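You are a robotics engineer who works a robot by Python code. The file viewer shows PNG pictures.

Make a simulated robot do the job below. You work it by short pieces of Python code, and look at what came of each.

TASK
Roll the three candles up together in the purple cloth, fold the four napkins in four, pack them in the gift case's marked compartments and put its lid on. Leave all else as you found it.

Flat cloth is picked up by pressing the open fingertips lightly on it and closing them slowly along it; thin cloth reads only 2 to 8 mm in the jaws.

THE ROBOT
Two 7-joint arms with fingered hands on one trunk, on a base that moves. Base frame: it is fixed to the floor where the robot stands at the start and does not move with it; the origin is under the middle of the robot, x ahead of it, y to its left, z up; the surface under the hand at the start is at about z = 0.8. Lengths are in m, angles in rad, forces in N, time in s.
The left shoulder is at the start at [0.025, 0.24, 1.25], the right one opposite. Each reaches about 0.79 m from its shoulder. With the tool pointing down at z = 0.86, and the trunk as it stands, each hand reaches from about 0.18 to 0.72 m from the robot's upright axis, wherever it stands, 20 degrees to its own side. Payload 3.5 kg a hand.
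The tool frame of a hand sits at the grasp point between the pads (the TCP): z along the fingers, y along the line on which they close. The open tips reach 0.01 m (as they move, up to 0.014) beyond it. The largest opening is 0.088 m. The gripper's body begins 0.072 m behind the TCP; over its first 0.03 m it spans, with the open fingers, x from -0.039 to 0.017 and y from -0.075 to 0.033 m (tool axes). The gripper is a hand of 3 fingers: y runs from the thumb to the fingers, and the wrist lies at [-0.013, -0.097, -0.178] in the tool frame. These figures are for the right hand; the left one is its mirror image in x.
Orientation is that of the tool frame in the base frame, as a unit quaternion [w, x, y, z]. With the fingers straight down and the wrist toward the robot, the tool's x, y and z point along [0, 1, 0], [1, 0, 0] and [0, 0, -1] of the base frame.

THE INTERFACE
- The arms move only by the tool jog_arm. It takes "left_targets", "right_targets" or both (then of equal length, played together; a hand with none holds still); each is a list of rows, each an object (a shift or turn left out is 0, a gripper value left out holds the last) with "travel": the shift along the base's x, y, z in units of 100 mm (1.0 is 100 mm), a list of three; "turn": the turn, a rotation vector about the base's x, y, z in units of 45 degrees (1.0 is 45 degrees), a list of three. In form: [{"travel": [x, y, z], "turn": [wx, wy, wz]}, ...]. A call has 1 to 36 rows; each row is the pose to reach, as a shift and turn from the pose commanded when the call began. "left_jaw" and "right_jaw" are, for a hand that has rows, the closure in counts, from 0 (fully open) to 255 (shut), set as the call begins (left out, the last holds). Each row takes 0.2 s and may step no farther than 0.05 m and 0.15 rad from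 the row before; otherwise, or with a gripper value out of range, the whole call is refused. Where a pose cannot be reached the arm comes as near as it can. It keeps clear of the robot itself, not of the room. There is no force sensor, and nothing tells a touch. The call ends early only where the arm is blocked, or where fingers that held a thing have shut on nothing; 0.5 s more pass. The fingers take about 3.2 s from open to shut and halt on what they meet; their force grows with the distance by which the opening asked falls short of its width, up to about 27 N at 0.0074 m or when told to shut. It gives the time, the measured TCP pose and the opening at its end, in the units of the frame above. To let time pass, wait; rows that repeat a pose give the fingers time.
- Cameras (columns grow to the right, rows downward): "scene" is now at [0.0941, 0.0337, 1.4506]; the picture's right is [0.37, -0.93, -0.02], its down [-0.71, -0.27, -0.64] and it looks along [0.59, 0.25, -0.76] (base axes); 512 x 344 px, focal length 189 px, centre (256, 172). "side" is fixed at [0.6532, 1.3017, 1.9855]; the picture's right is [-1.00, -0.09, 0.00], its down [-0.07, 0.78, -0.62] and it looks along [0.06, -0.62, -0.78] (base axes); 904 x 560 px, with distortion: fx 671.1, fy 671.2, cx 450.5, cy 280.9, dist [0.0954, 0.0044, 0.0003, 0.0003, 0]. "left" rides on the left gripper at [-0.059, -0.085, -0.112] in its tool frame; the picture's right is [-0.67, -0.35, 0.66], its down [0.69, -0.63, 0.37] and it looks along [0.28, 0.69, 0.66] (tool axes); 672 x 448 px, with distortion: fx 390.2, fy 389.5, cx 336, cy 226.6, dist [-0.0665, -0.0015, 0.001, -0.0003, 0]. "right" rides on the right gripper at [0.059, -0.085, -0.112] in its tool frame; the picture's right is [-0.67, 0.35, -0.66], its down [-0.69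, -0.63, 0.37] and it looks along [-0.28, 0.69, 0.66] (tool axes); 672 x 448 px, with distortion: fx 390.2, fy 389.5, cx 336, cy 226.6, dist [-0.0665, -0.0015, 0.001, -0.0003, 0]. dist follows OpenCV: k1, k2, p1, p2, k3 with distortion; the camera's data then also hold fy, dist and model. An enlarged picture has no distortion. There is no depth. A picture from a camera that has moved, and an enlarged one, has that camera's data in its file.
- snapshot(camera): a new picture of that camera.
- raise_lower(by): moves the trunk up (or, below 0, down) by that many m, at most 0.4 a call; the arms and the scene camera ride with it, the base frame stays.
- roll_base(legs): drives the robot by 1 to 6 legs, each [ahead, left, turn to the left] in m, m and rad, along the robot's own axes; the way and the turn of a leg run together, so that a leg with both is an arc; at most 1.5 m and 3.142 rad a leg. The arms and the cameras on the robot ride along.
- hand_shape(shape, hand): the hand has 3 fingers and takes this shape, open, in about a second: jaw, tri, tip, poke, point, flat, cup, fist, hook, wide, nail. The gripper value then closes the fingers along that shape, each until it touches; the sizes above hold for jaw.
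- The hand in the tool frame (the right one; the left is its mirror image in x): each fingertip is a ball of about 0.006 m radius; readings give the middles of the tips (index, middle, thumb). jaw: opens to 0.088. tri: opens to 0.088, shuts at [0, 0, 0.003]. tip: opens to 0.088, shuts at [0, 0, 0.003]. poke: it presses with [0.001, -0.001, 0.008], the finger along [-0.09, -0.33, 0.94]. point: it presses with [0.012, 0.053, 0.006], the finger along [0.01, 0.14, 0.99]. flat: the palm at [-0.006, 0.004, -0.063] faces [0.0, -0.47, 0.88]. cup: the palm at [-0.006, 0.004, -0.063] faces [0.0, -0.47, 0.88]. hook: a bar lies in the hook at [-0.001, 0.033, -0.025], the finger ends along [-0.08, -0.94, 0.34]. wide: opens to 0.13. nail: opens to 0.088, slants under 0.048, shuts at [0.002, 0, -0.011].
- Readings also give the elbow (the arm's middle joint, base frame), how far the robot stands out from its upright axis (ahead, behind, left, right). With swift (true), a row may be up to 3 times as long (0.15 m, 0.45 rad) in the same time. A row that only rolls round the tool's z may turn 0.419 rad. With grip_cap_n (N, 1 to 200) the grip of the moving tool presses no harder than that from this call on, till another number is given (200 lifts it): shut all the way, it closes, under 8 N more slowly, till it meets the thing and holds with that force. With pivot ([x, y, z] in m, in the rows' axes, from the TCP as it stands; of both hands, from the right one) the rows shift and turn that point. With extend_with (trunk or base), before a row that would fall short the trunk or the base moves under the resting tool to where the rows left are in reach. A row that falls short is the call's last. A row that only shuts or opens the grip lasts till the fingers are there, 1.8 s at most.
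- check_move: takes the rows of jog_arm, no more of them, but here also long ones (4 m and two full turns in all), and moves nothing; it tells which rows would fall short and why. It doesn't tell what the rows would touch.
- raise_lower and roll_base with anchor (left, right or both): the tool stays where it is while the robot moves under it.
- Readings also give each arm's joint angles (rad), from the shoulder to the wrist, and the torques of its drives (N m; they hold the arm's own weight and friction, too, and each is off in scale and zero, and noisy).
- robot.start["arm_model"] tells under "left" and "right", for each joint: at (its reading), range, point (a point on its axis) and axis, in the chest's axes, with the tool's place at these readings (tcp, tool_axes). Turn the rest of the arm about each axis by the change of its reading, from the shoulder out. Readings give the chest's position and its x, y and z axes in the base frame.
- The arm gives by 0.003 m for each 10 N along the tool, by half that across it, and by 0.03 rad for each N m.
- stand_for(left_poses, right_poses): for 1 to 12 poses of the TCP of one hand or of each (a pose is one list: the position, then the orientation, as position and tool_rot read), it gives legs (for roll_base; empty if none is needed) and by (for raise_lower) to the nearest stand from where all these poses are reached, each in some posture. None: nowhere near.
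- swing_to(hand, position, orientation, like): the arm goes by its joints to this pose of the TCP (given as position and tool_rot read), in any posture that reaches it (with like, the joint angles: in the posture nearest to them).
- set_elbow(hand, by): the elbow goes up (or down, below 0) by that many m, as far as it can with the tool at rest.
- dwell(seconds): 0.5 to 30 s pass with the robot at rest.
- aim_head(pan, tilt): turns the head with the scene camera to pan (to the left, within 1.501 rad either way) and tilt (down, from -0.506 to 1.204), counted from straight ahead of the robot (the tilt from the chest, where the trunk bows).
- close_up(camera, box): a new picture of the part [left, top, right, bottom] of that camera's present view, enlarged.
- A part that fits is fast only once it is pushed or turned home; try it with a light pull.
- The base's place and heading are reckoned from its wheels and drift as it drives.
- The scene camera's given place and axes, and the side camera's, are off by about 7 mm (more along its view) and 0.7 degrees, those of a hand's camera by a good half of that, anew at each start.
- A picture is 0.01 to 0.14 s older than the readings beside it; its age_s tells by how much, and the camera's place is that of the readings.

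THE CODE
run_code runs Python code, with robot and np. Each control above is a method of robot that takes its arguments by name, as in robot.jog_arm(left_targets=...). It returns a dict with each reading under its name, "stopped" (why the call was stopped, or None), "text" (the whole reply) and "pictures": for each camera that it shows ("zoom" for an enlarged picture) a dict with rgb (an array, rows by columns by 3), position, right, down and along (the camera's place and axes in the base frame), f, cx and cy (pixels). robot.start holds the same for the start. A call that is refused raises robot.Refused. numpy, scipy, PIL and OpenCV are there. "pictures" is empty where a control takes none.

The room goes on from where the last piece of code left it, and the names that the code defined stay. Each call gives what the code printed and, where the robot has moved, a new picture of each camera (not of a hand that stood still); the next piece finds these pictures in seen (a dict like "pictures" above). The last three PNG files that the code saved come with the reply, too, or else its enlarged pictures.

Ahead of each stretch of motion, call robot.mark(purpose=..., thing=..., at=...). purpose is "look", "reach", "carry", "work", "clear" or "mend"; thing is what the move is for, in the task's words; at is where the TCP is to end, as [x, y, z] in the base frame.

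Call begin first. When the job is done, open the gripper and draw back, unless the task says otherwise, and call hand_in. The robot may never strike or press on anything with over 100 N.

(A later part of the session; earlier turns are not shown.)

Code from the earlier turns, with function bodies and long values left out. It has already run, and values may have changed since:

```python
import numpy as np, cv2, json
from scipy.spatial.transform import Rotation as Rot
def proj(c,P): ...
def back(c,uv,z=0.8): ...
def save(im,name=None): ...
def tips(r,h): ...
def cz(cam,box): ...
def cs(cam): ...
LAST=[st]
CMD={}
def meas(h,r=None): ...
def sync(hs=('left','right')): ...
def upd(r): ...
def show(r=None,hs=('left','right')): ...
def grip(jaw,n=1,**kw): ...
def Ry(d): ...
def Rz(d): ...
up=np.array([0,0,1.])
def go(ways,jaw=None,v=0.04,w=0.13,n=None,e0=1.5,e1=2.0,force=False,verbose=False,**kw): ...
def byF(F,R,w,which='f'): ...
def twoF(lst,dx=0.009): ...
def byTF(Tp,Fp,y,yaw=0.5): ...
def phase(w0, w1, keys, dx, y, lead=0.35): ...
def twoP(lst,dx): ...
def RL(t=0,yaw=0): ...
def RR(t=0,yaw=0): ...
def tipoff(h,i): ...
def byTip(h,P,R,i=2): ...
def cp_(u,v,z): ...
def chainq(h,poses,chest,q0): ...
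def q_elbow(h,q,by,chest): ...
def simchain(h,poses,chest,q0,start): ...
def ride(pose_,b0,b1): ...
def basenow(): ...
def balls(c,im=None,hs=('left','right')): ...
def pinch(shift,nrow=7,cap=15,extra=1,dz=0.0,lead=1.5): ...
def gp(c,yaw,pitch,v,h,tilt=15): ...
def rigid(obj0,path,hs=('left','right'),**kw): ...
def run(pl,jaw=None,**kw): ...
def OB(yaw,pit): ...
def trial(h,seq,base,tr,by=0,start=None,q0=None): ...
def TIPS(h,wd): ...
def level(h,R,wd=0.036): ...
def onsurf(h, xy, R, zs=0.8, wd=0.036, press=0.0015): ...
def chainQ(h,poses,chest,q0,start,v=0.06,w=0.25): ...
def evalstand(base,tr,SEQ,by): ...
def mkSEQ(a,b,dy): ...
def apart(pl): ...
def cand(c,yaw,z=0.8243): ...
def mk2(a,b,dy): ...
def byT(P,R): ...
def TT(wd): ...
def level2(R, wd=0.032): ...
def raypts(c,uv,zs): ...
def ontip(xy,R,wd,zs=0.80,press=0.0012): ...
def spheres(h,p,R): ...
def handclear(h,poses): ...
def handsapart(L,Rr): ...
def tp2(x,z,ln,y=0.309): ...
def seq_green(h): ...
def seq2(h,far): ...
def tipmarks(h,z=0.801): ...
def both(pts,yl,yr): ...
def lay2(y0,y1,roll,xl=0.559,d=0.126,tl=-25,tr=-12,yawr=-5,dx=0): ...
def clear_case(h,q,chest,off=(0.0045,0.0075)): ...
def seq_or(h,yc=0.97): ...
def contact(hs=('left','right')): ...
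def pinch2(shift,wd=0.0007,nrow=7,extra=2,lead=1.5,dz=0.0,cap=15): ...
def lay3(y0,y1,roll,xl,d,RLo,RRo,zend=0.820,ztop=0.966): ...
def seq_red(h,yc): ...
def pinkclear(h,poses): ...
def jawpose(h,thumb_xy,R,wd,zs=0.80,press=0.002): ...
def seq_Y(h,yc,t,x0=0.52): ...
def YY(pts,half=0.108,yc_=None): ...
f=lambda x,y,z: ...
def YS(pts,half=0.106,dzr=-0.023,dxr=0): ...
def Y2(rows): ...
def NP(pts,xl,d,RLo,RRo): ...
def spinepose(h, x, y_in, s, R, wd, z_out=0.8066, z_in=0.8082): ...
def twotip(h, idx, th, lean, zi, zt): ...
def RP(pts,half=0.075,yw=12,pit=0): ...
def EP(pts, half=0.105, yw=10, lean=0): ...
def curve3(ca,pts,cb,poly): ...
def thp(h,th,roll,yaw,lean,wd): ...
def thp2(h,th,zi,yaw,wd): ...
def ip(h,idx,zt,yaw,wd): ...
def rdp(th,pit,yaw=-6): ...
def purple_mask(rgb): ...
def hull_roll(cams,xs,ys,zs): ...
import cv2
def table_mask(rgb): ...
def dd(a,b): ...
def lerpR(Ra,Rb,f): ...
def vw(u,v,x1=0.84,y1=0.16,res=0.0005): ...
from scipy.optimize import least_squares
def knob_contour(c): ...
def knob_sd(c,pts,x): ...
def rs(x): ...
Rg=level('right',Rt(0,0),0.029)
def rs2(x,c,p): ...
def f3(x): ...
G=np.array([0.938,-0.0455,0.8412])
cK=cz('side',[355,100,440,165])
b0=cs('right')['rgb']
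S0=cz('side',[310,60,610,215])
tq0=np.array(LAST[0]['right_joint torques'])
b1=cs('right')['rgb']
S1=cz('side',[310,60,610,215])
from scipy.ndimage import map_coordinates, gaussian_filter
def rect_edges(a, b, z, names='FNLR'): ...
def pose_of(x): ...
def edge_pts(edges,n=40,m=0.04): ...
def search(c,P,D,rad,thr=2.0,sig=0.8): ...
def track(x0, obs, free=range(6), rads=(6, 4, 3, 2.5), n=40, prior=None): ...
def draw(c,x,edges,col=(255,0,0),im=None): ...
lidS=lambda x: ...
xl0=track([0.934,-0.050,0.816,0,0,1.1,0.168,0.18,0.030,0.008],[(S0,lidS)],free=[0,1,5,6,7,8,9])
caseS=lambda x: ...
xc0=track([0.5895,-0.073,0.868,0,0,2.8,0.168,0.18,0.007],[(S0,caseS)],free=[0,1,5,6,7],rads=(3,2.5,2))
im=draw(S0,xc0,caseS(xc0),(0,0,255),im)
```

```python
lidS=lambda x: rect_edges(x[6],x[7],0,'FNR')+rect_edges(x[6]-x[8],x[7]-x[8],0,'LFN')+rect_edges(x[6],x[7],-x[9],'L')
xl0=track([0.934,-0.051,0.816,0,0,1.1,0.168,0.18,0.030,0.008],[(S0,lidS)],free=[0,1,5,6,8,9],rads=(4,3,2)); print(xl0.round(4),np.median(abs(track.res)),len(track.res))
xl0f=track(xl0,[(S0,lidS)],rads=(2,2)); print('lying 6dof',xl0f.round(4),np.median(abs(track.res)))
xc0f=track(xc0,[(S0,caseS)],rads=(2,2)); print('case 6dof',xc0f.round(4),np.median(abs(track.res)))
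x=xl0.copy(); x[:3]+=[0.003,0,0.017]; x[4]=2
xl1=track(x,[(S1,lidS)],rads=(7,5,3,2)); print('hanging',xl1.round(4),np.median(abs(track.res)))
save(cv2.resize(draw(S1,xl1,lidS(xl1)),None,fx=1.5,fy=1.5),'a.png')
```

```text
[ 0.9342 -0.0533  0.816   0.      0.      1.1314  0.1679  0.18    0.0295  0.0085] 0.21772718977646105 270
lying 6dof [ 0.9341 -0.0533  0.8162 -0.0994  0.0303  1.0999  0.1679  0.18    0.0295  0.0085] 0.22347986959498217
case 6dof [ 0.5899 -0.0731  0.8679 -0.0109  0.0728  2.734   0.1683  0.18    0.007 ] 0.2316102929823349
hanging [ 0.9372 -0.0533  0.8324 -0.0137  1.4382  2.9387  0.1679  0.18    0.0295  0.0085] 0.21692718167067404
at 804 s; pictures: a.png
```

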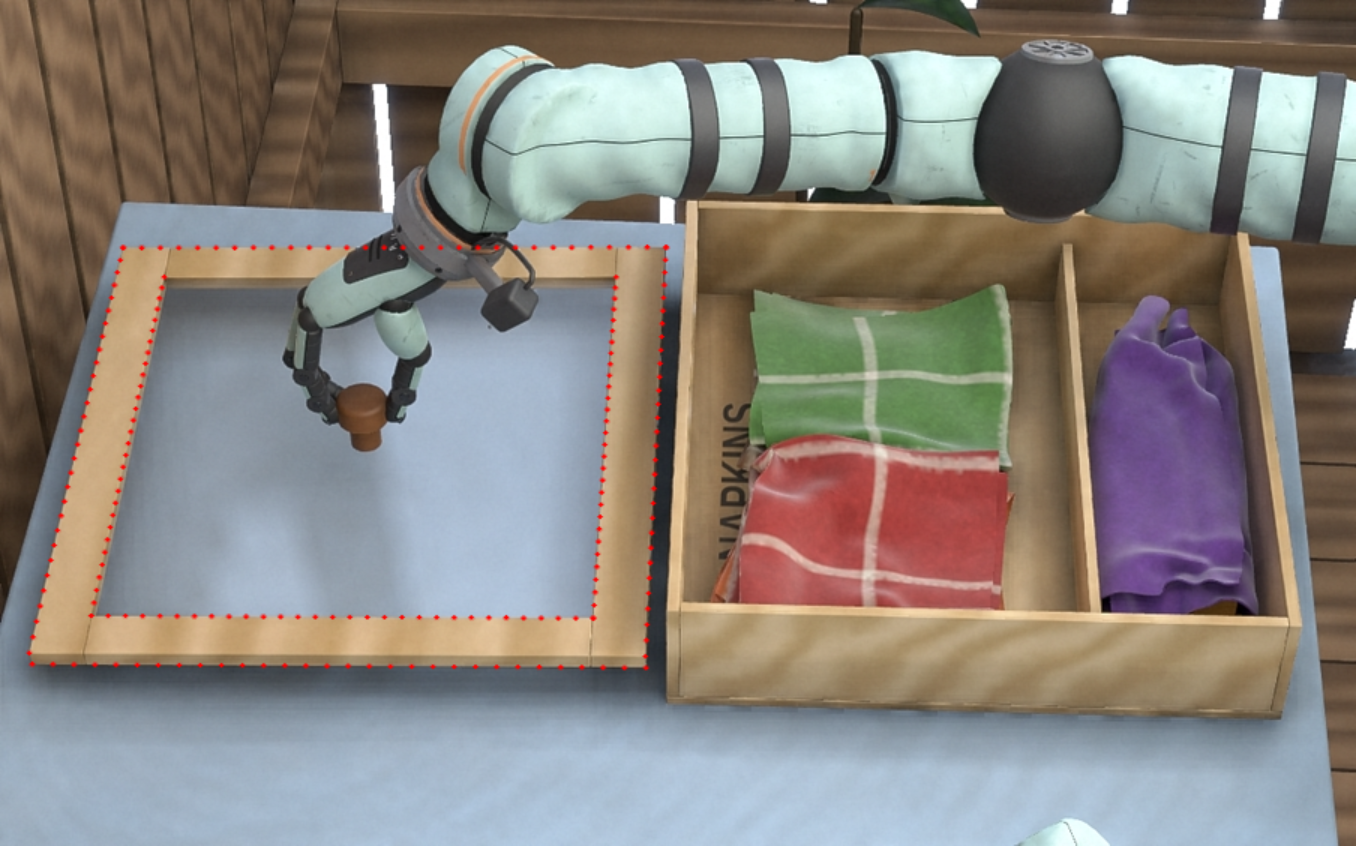

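```python
def lidpose(x0,show_=True,box=(310,40,610,215)):
    S=cz('side',list(box)); x=track(x0,[(S,lidS)],rads=(7,5,3,2))
    print('lid',x[:6].round(4),'res',round(float(np.median(abs(track.res))),2),len(track.res))
    if show_: save(cv2.resize(draw(S,x,lidS(x)),None,fx=1.3,fy=1.3),'a.png')
    return x
p1,R1=meas('right'); LH=(R1.T@(xl1[:3]-p1),R1.T@pose_of(xl1)[1])
def lidpred():
    p,R=meas('right'); x=xl1.copy(); x[:3]=p+R@LH[0]; x[3:6]=np.degrees(Rot.from_matrix(R@LH[1]).as_rotvec()); return x
Rl=Rz(-0.2)@Ry(-1.4)@Rg
robot.mark(purpose='carry',thing="the gift case's lid",at=[0.5956,-0.064,0.90])
r=go({'right':[((0.939,-0.046,0.905),Rl),((0.915,-0.048,0.932),Rl),((0.727,-0.063,0.934),Rl)]},v=0.018,verbose=True,e0=2.5,e1=3)
show(hs=('right',)); print(LAST[0]['right_fingertips'])
xp=lidpred(); print('pred',xp[:6].round(4)); xl2=lidpose(xp)
```

```text
right OK rows 18 worst 0.0002 q [ 1.6   1.3  -0.87  1.98  1.7  -1.77  1.61] elbow [ 0.473 -0.31   1.04 ] arm to case/table [0.138 0.206] limit 4 0.53 step 0.15
right p [ 0.7287 -0.0625  0.9319] err mm [ 1.7  0.5 -2.1] ang 0.2 w 0.0191 elb [0.468, -0.309, 1.046] q [1.625, 1.316, -0.908, 1.981, 1.705, -1.747, 1.607]
t 809.0 base [0.1317, 0.1472, 0.017] chest [0.2027, 0.1461, 1.0087] [0.9444, 0.0159, -0.3284] trunk [-0.101, 0.354]
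[[0.0033, 0.0184, 0.0032], [-0.0092, 0.0157, 0.0024], [-0.0003, -0.017, 0.0023]]
pred [ 0.7236 -0.0713  0.9075 -0.2081 -0.1782  2.4498]
lid [ 0.7232 -0.0702  0.9081 -0.7393 -0.304   4.1281] res 0.25 269
at 809 s; pictures: scene, right, side, a.png
```

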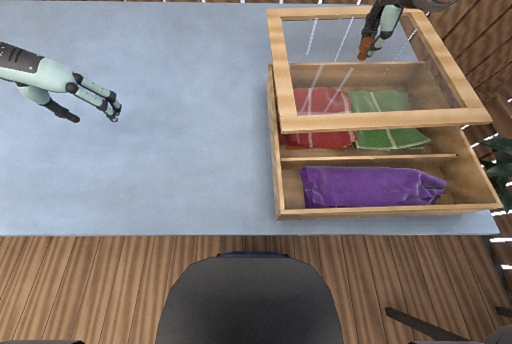

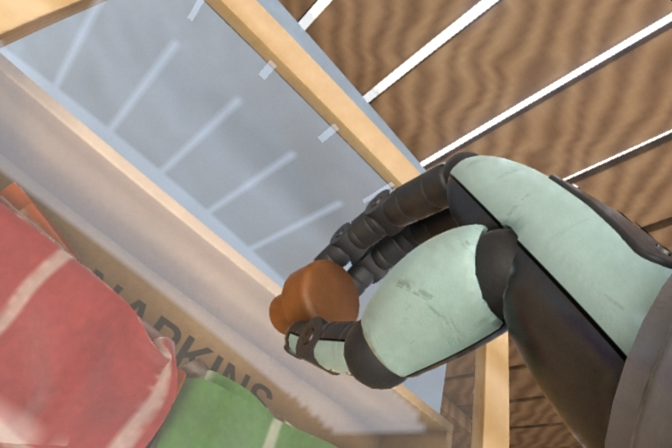

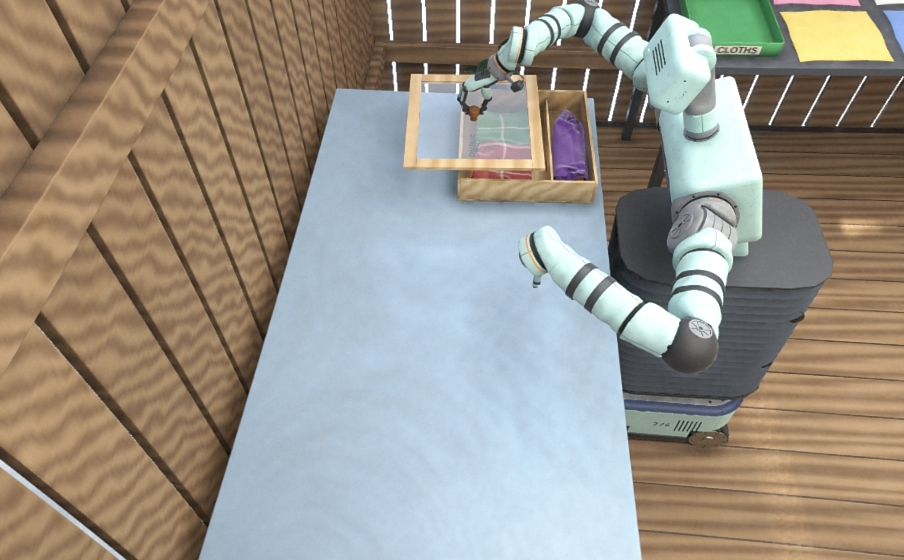

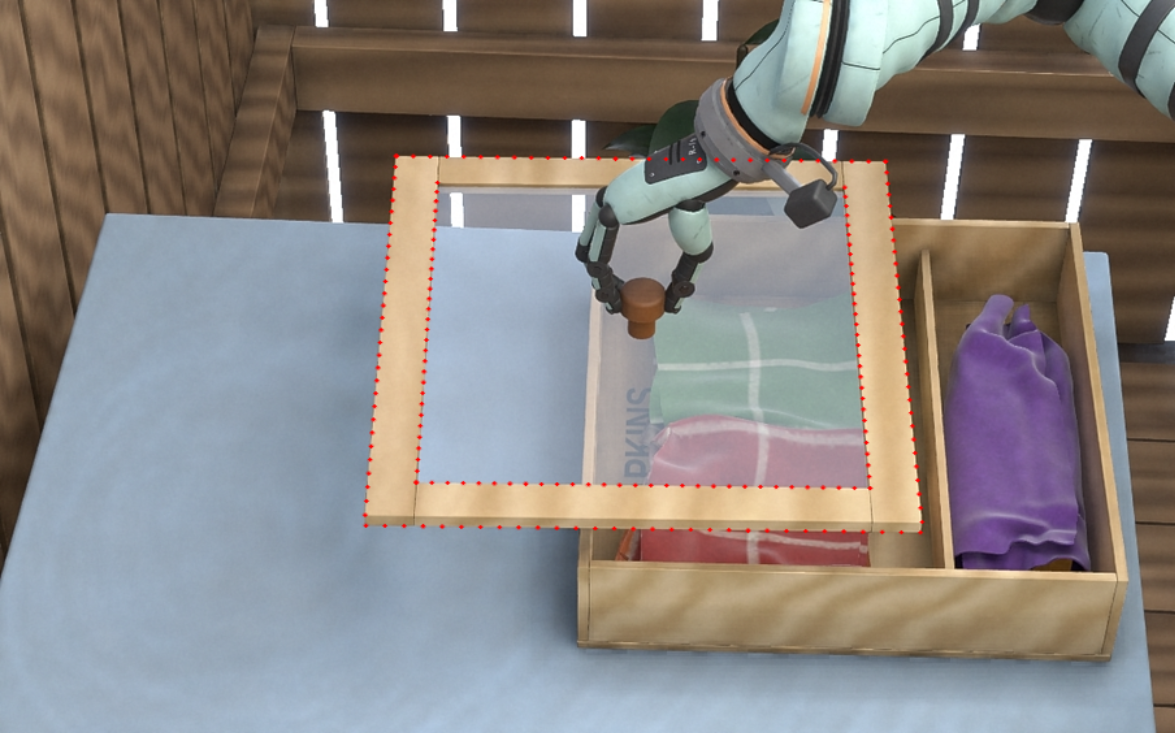

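```python
p1,R1=meas('right'); LH=(R1.T@(xl2[:3]-p1),R1.T@pose_of(xl2)[1])
cm=CMD['right']; b_=basenow()
r=upd(robot.roll_base(legs=[[-0.130,0.0,0.0]])); sync(); print(r['stopped'])
show(); print(LAST[0]['right_fingertips'])
xp=lidpred(); print('pred',xp[:6].round(4)); xl3=lidpose(xp,box=(430,40,630,215))
```

```text
None
left p [0.4374 0.4179 0.9057] err mm [0. 0. 0.] ang 0.0 w 0.0493 elb [0.194, 0.671, 1.053] q [0.871, 1.73, -0.318, 2.063, 2.672, -1.419, -0.424]
right p [ 0.599  -0.0649  0.9334] err mm [0. 0. 0.] ang 0.0 w 0.0191 elb [0.3401, -0.311, 1.046] q [1.625, 1.318, -0.908, 1.983, 1.705, -1.747, 1.607]
t 810.7 base [0.0029, 0.1381, 0.023] chest [0.073, 0.1437, 1.009] [0.945, 0.0162, -0.3266] trunk [-0.1, 0.355]
[[0.0033, 0.0184, 0.0032], [-0.0092, 0.0157, 0.0024], [-0.0003, -0.017, 0.0023]]
pred [ 0.5935 -0.0726  0.9096 -0.7456 -0.466   4.1273]
lid [ 0.5958 -0.0705  0.9102 -0.6671 -0.3665  3.9509] res 0.24 263
at 811 s; pictures: scene, right, left, side, a.png
```

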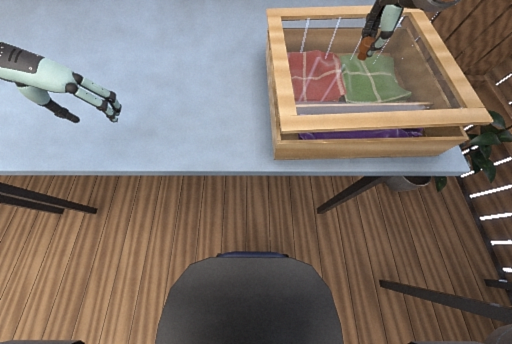

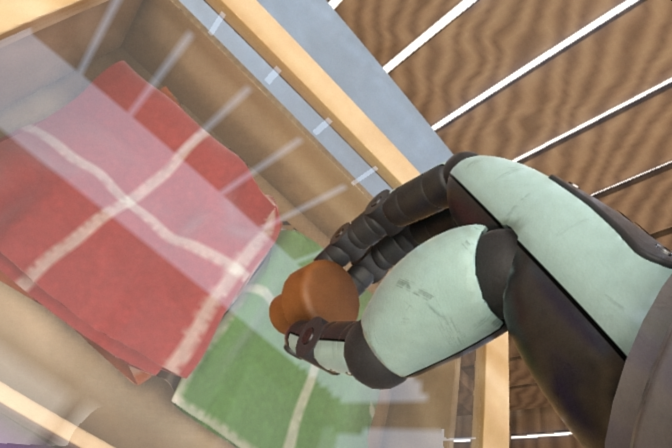

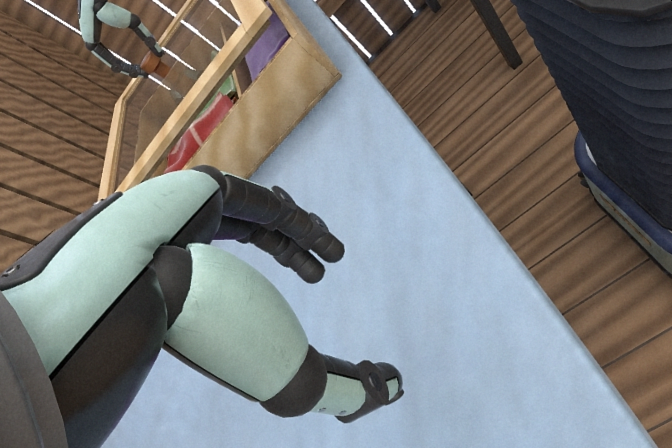

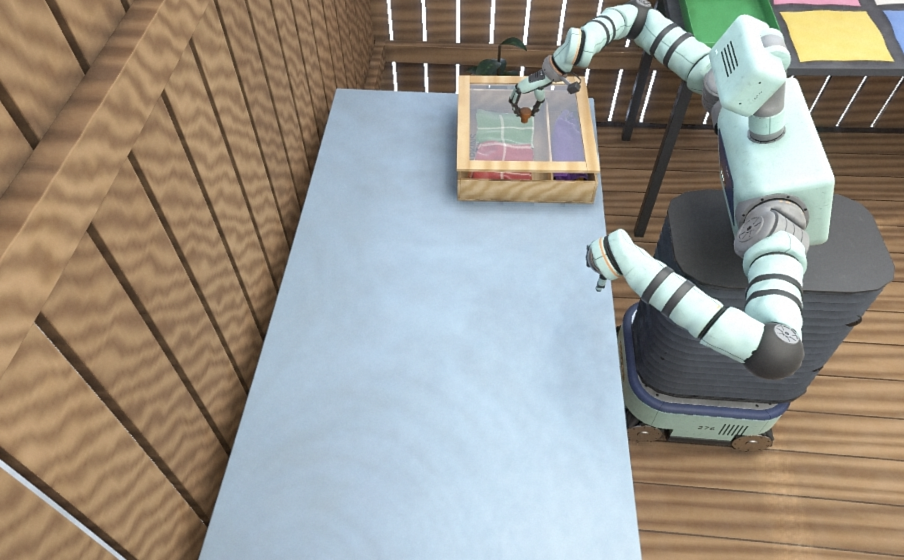

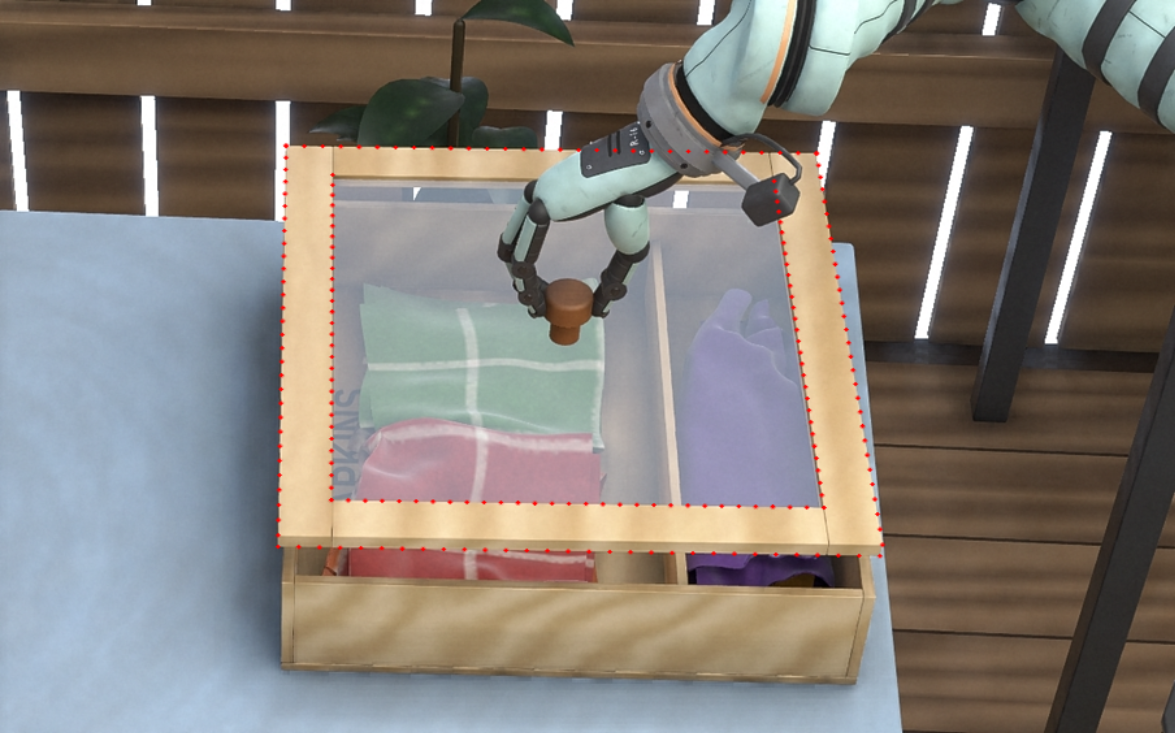

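```python
def lidmove(xl,tgt,yaw,v=0.005,**kw):
    c,Rl_=pose_of(xl); dR=Rz(yaw)@Rl_.T
    p,R=CMD['right']; pm,_=meas('right'); off=pm-(lidpred()[:3])
    pn=p+(np.array(tgt)-c)+(dR@off-off)
    return pn,dR@R
p1,R1=meas('right'); LH=(R1.T@(xl3[:3]-p1),R1.T@pose_of(xl3)[1])
pn,Rn=lidmove(xl3,[0.5899,-0.0729,0.8905],2.735); print(pn)
robot.mark(purpose='carry',thing="the gift case's lid",at=(pn-up*0.014).tolist())
r=go({'right':[(pn+up*0.008,Rn),(pn,Rn)]},v=0.005,w=0.008,verbose=True)
show(hs=('right',)); print(LAST[0]['right_fingertips'])
xp=lidpred(); print('pred',xp[:6].round(4)); xl4=lidpose(xp,box=(440,70,620,210))
cA=cz('scene',[250,0,512,176]); save(cA['rgb'],'b.png')
cL=cz('left',[100,0,370,180]); save(cL['rgb'],'c.png')
```

```text
[ 0.5934 -0.0677  0.9138]
right OK rows 7 worst 0.0001 q [ 1.58  1.32 -0.92  2.02  1.66 -1.72  1.65] elbow [ 0.338 -0.317  1.037] arm to case/table [0.187 0.24 ] limit 4 0.5 step 0.01
right p [ 0.5947 -0.0673  0.9133] err mm [ 1.3  0.4 -0.5] ang 0.4 w 0.0191 elb [0.335, -0.317, 1.039] q [1.58, 1.333, -0.915, 2.025, 1.66, -1.716, 1.639]
t 812.3 base [0.003, 0.1381, 0.023] chest [0.0748, 0.1438, 1.0087] [0.9444, 0.0162, -0.3284] trunk [-0.1, 0.355]
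[[0.0033, 0.0184, 0.0032], [-0.0092, 0.0157, 0.0024], [-0.0003, -0.017, 0.0023]]
pred [ 0.5913 -0.0726  0.89   -0.158  -0.0577  3.1487]
lid [ 0.591  -0.0728  0.8902 -0.345  -0.2847  3.1173] res 0.24 269
at 812 s; pictures: scene, right, side, a.png, b.png, c.png
```

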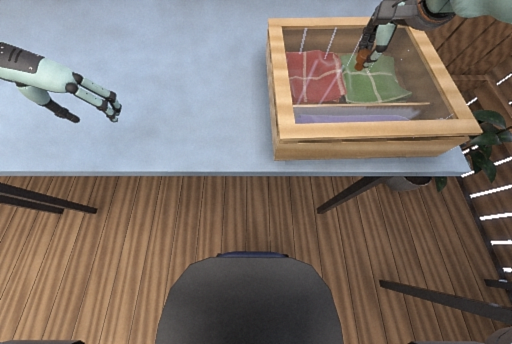

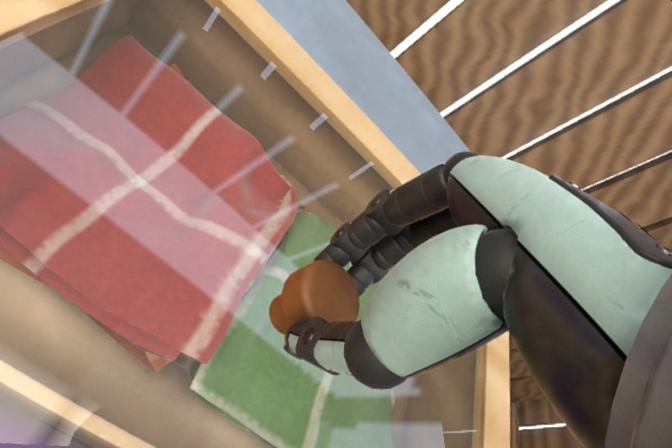

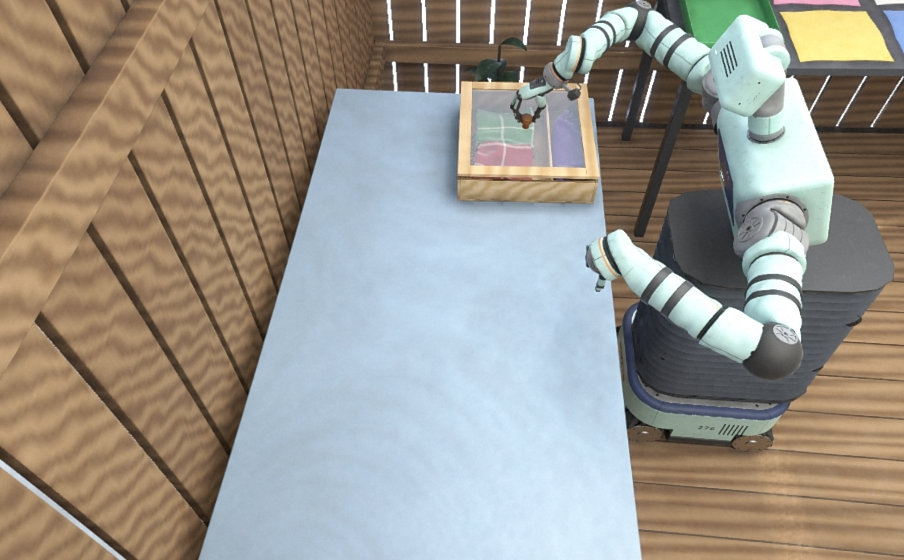

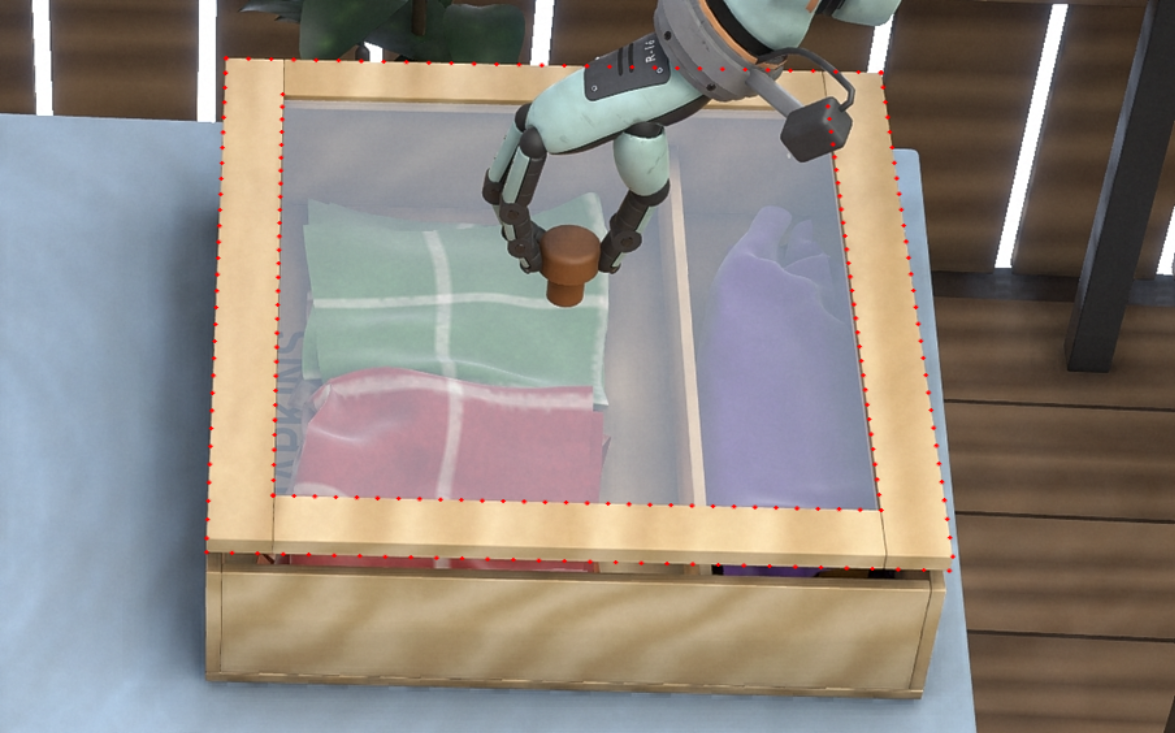

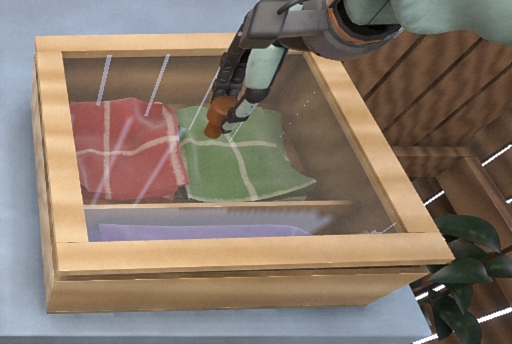

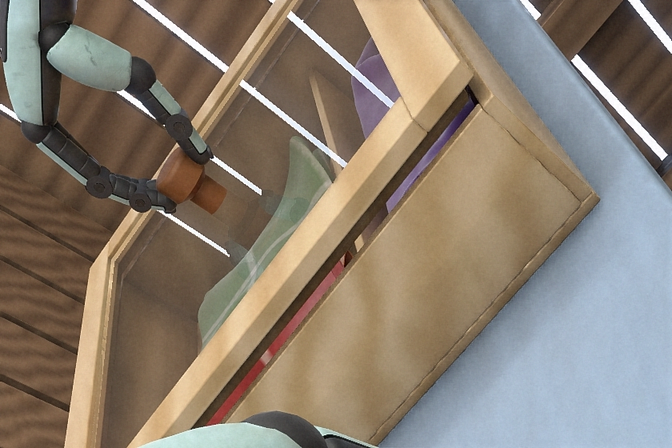

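```python
c1=cz('scene',[250,112,322,160]); c2=cz('scene',[425,112,497,160]); c3=cz('left',[250,0,370,80])
def up2(im): return cv2.resize(im,(1024,688),interpolation=cv2.INTER_CUBIC)
save(up2(c1['rgb']),'a.png'); save(up2(c2['rgb']),'b.png'); save(c3['rgb'],'c.png')
```

```text
at 812 s; pictures: a.png, b.png, c.png
```

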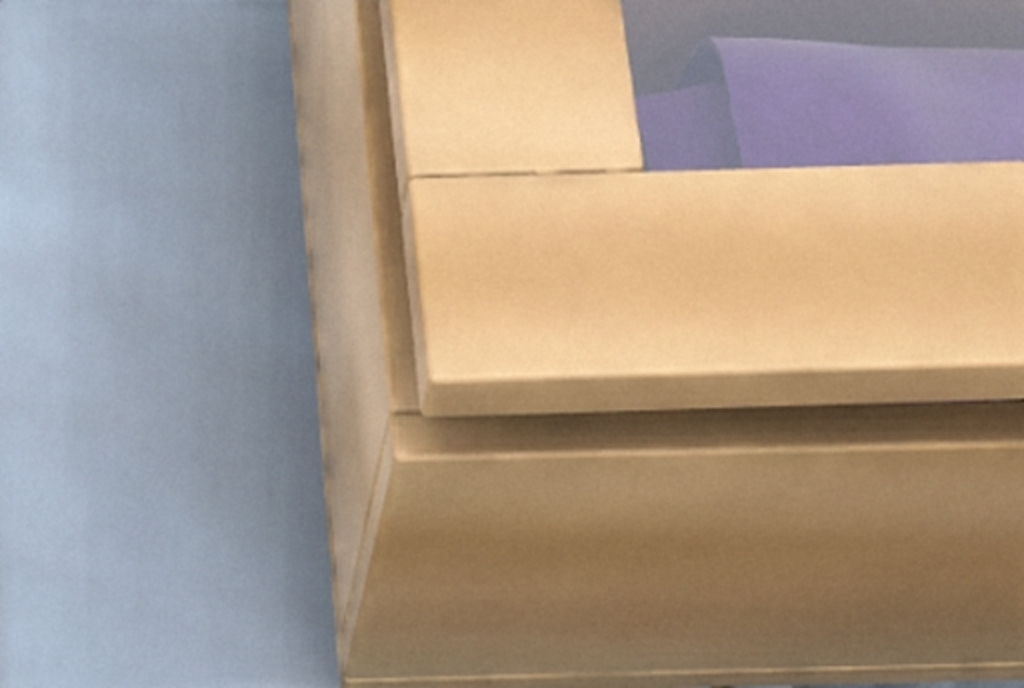

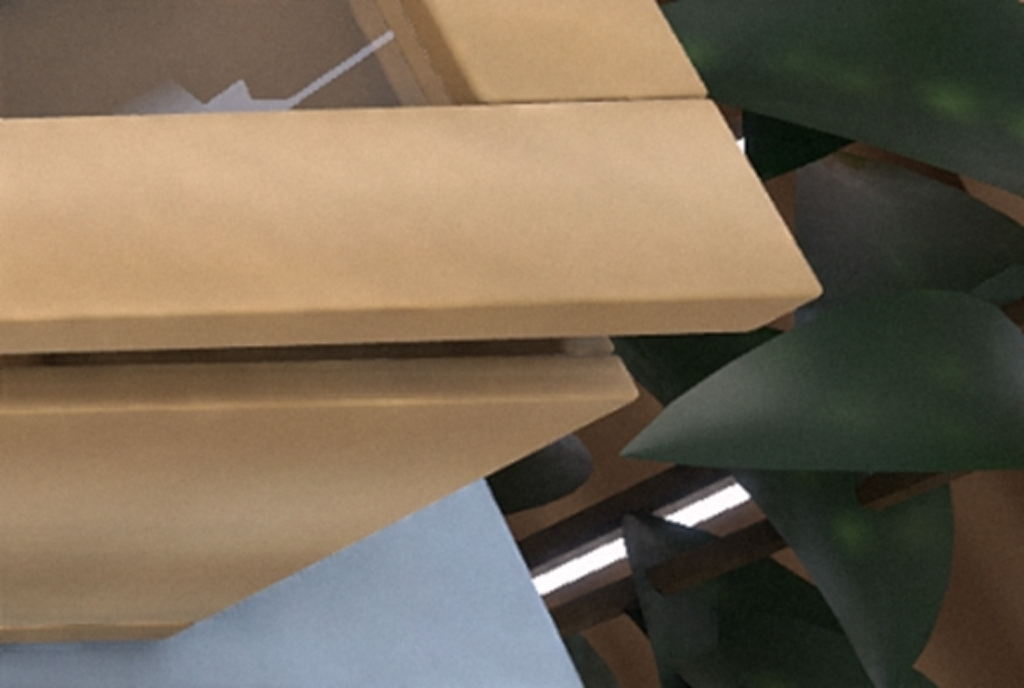

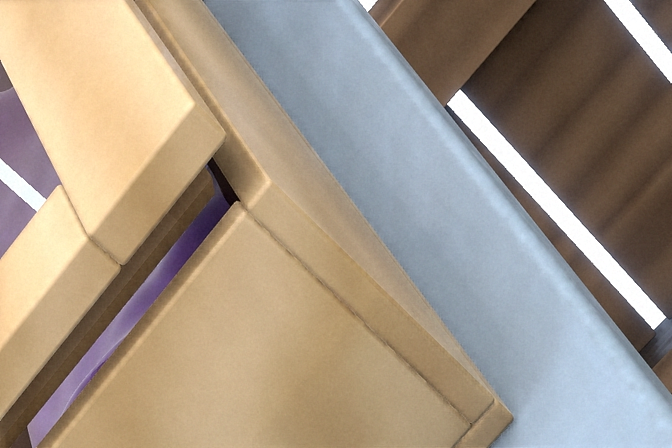

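```python
p1,R1=meas('right'); LH=(R1.T@(xl4[:3]-p1),R1.T@pose_of(xl4)[1])
pn,Rn=lidmove(xl4,[0.5899,-0.0718,0.8808],2.70); print(pn)
r=go({'right':[(pn+up*0.008,Rn),(pn,Rn)]},v=0.0025,w=0.004)
show(hs=('right',)); print(LAST[0]['right_fingertips'],LAST[0]['right_joint torques'])
xp=lidpred(); print('pred',xp[:6].round(4)); xl5=lidpose(xp,box=(440,70,620,210))
c1=cz('scene',[250,112,322,160]); c2=cz('scene',[425,112,497,160]); c3=cz('left',[250,0,370,80])
save(np.hstack([c1['rgb'],c2['rgb']]),'b.png'); save(c3['rgb'],'c.png')
```

```text
[ 0.5925 -0.0668  0.9044]
right p [ 0.5941 -0.0668  0.9034] err mm [ 1.6 -0.  -1. ] ang 0.5 w 0.0191 elb [0.335, -0.317, 1.035] q [1.56, 1.328, -0.92, 2.026, 1.646, -1.703, 1.649]
t 814.3 base [0.003, 0.1381, 0.023] chest [0.0747, 0.1438, 1.0087] [0.9444, 0.0162, -0.3284] trunk [-0.1, 0.355]
[[0.0033, 0.0184, 0.0032], [-0.0092, 0.0157, 0.0024], [-0.0003, -0.017, 0.0023]] [8.94, 6.55, 8.42, -0.81, -0.63, 0.06, 0.08]
pred [ 0.5901 -0.0722  0.8803  0.0087  0.3537  2.6387]
lid [ 0.5896 -0.0724  0.88    0.049   0.4004  2.5439] res 0.19 269
at 814 s; pictures: scene, right, side, a.png, b.png, c.png
```

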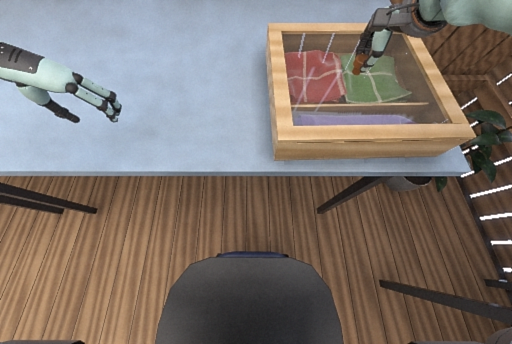

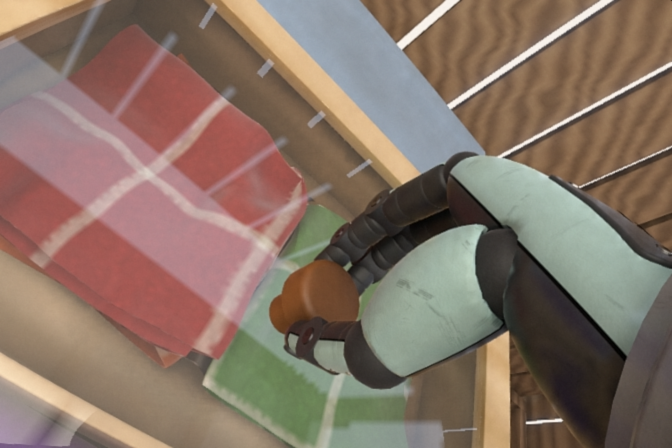

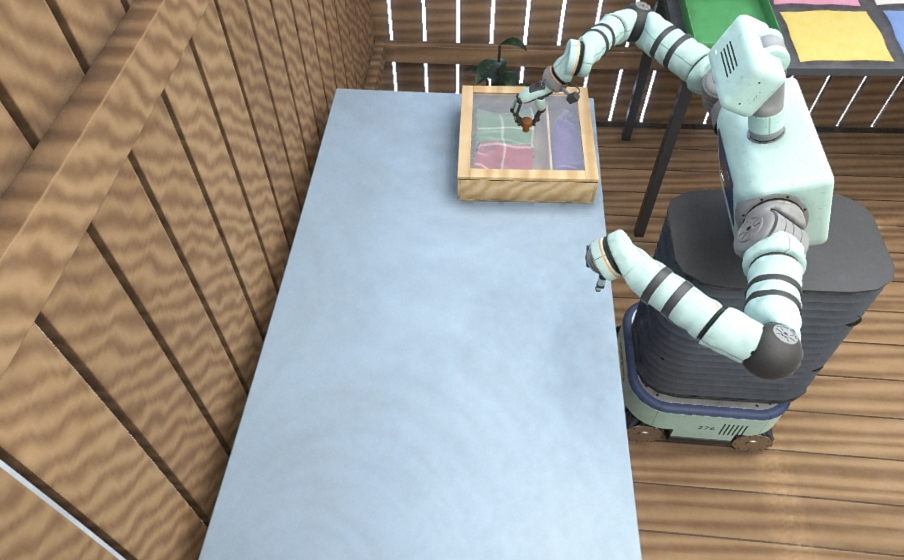

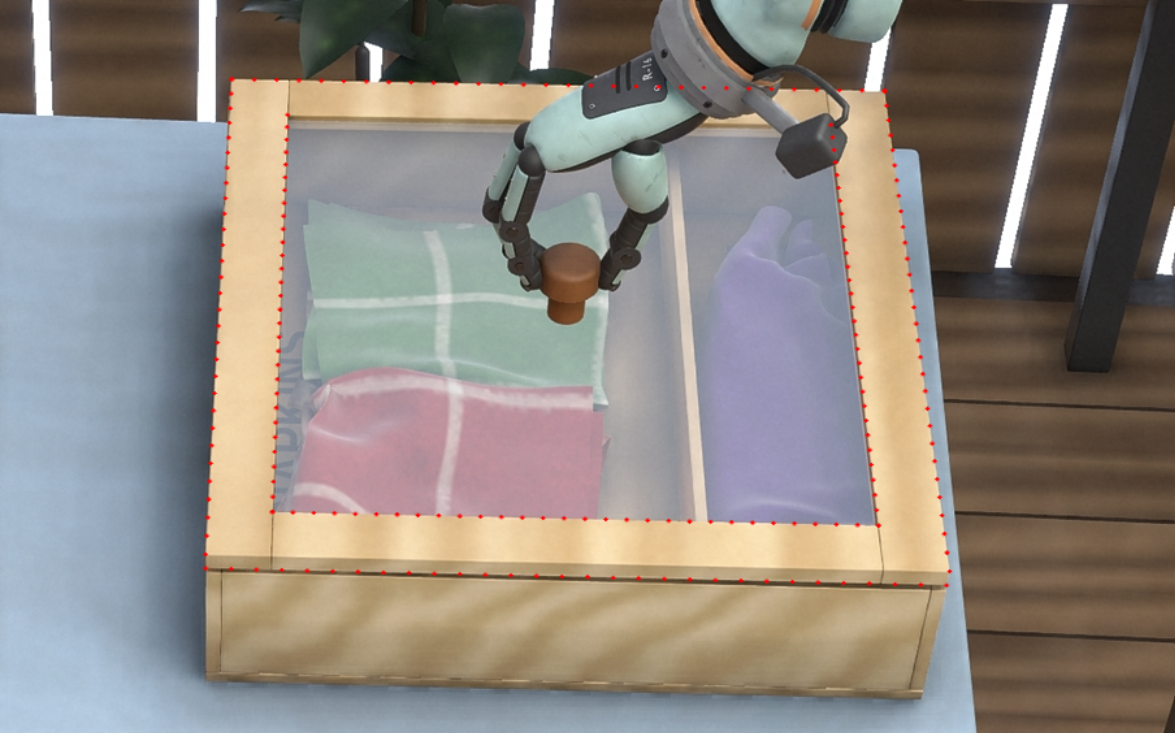

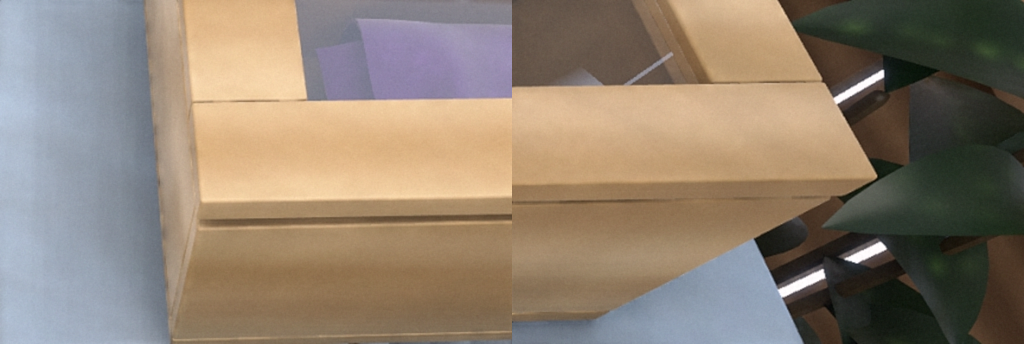

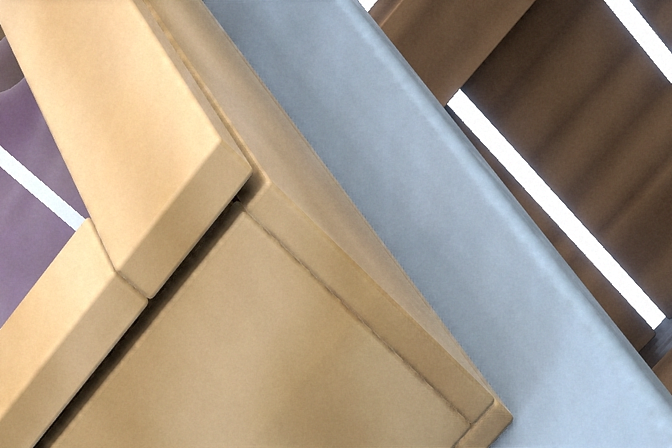

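```python
p,R=CMD['right']; tq1=np.array(LAST[0]['right_joint torques'])
robot.mark(purpose='work',thing="the gift case's lid",at=(p-up*0.007).tolist())
r=go({'right':[(p-up*0.0075,Ry(-0.25)@R)]},v=0.002)
show(hs=('right',)); print(LAST[0]['right_fingertips'],np.array(LAST[0]['right_joint torques'])-tq1)
xp=lidpred(); print('pred',xp[:6].round(4)); xp[2]=0.8765; xl6=lidpose(xp,box=(440,70,620,210))
c1=cz('scene',[250,112,322,160]); c2=cz('scene',[425,112,497,160]); c3=cz('left',[250,0,370,80])
save(np.hstack([c1['rgb'],c2['rgb']]),'b.png'); save(c3['rgb'],'c.png')
```

```text
right p [ 0.5937 -0.0662  0.901 ] err mm [1.2 0.6 4.1] ang 0.2 w 0.0191 elb [0.335, -0.317, 1.033] q [1.55, 1.326, -0.922, 2.033, 1.62, -1.695, 1.66]
t 815.7 base [0.003, 0.1381, 0.023] chest [0.0731, 0.1442, 1.009] [0.945, 0.016, -0.3266] trunk [-0.1, 0.355]
[[0.0033, 0.0184, 0.0032], [-0.0092, 0.0157, 0.0024], [-0.0003, -0.017, 0.0023]] [-4.06 -0.6  -5.19  0.62  0.83 -0.22 -0.13]
pred [ 0.5899 -0.0715  0.8779  0.0664 -0.3762  2.3115]
lid [ 0.5896 -0.0716  0.8785 -0.1165  0.0391  2.5326] res 0.23 263
at 816 s; pictures: scene, side, a.png, b.png, c.png
```

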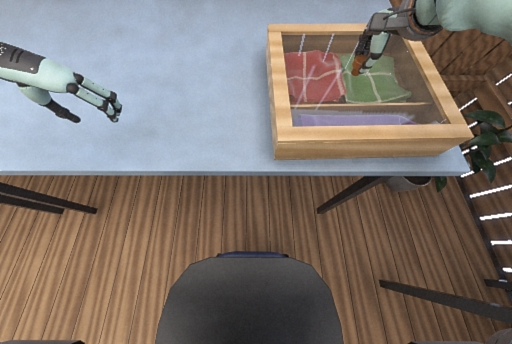

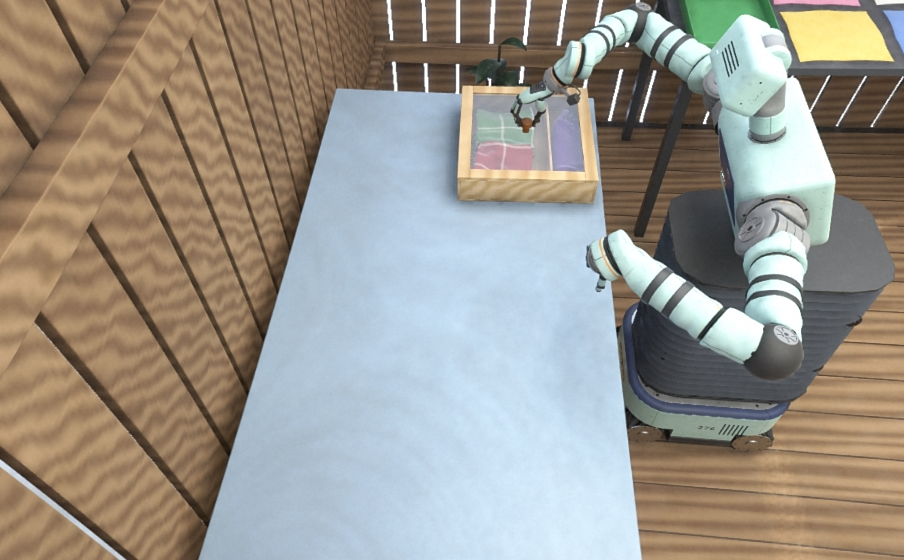

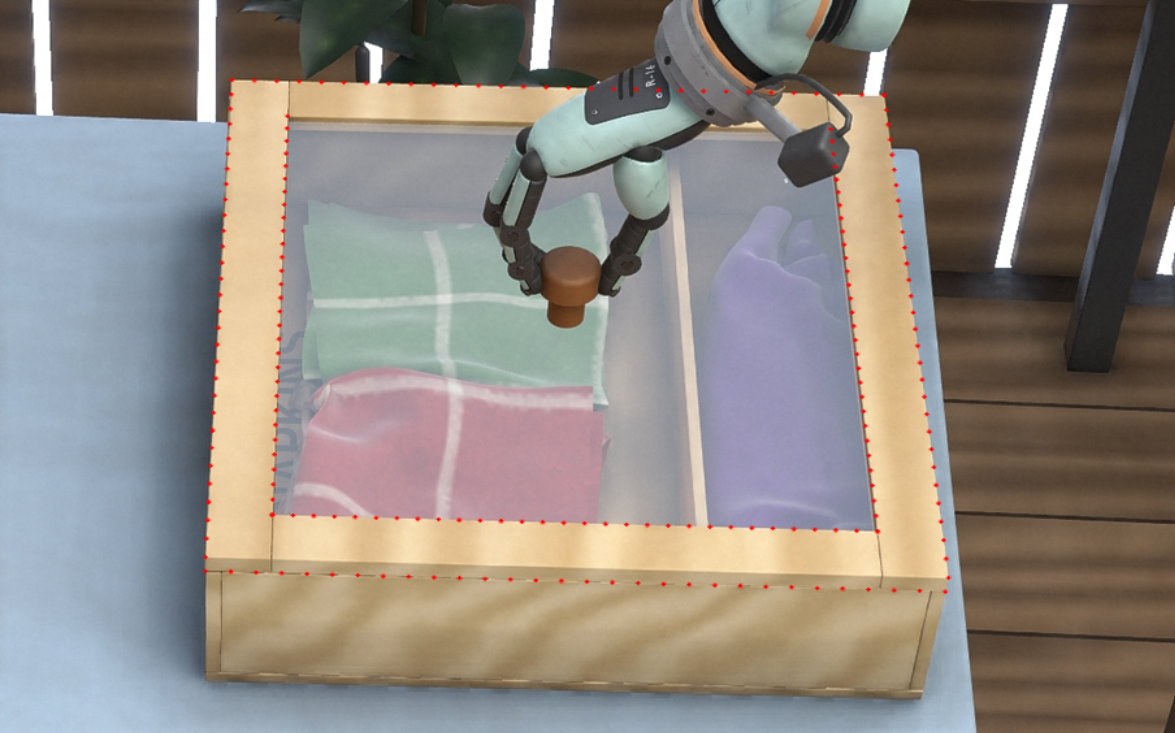

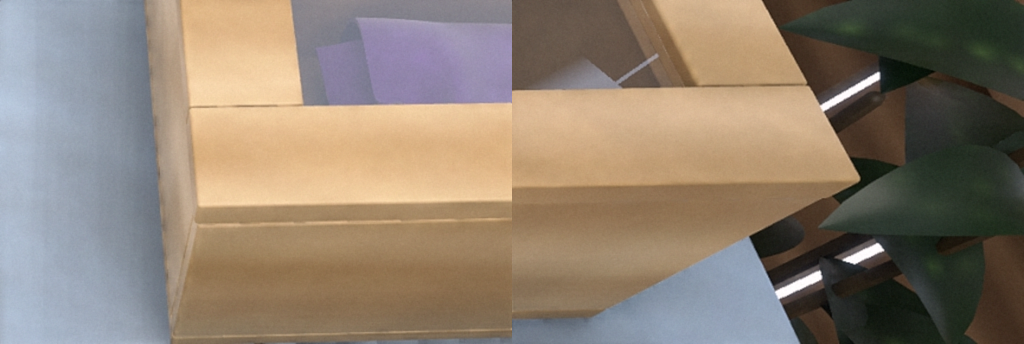

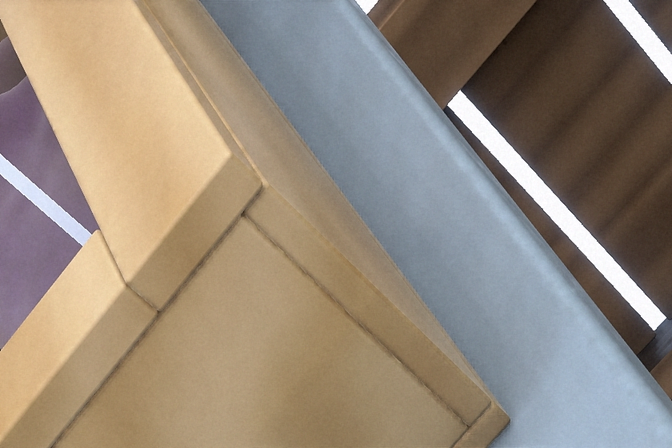

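```python
p,R=CMD['right']
robot.mark(purpose='clear',thing="the gift case's lid",at=[0.53,-0.13,1.02])
pl={'right':[(p+up*z,R) for z in (0.002,0.004,0.0045,0.0045,0.0045,0.005,0.008)]}
r=run(pl,{'right':0.088})
print(LAST[0]['right_grip_width'])
p,R=CMD['right']
if LAST[0]['right_grip_width']>0.04:
    r=go({'right':[(p+up*0.035,R),(p+np.array([-0.015,-0.06,0.115]),R)]},v=0.025,verbose=True)
show()
xl7=lidpose(xl6,box=(440,70,620,210))
save(cz('scene',[250,0,512,176])['rgb'],'b.png'); save(cz('left',[100,0,370,180])['rgb'],'c.png')
```

```text
right OK rows 7 worst 0.0 q [ 1.56  1.32 -0.92  2.03  1.63 -1.7   1.66] elbow [ 0.338 -0.317  1.033] arm to case/table [0.178 0.234] limit 4 0.48 step 0.01
0.0824
right OK rows 8 worst 0.0001 q [ 1.73  1.5  -0.82  1.92  1.98 -1.84  1.48] elbow [ 0.3   -0.337  1.083] arm to case/table [0.186 0.24 ] limit 4 0.49 step 0.07
left p [0.4386 0.4179 0.9049] err mm [ 1.2  0.  -0.8] ang 0.2 w 0.0493 elb [0.194, 0.671, 1.052] q [0.873, 1.728, -0.319, 2.061, 2.672, -1.419, -0.424]
right p [ 0.5793 -0.1268  1.0194] err mm [ 1.8 -0.  -0.5] ang 0.2 w 0.0824 elb [0.296, -0.336, 1.085] q [1.733, 1.506, -0.822, 1.911, 1.981, -1.834, 1.473]
t 819.3 base [0.003, 0.1381, 0.023] chest [0.0739, 0.1438, 1.0088] [0.9447, 0.0162, -0.3275] trunk [-0.1, 0.355]
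lid [ 0.5896 -0.0718  0.8784 -0.1185  0.0454  2.5329] res 0.23 277
at 819 s; pictures: scene, right, side, a.png, b.png, c.png
```

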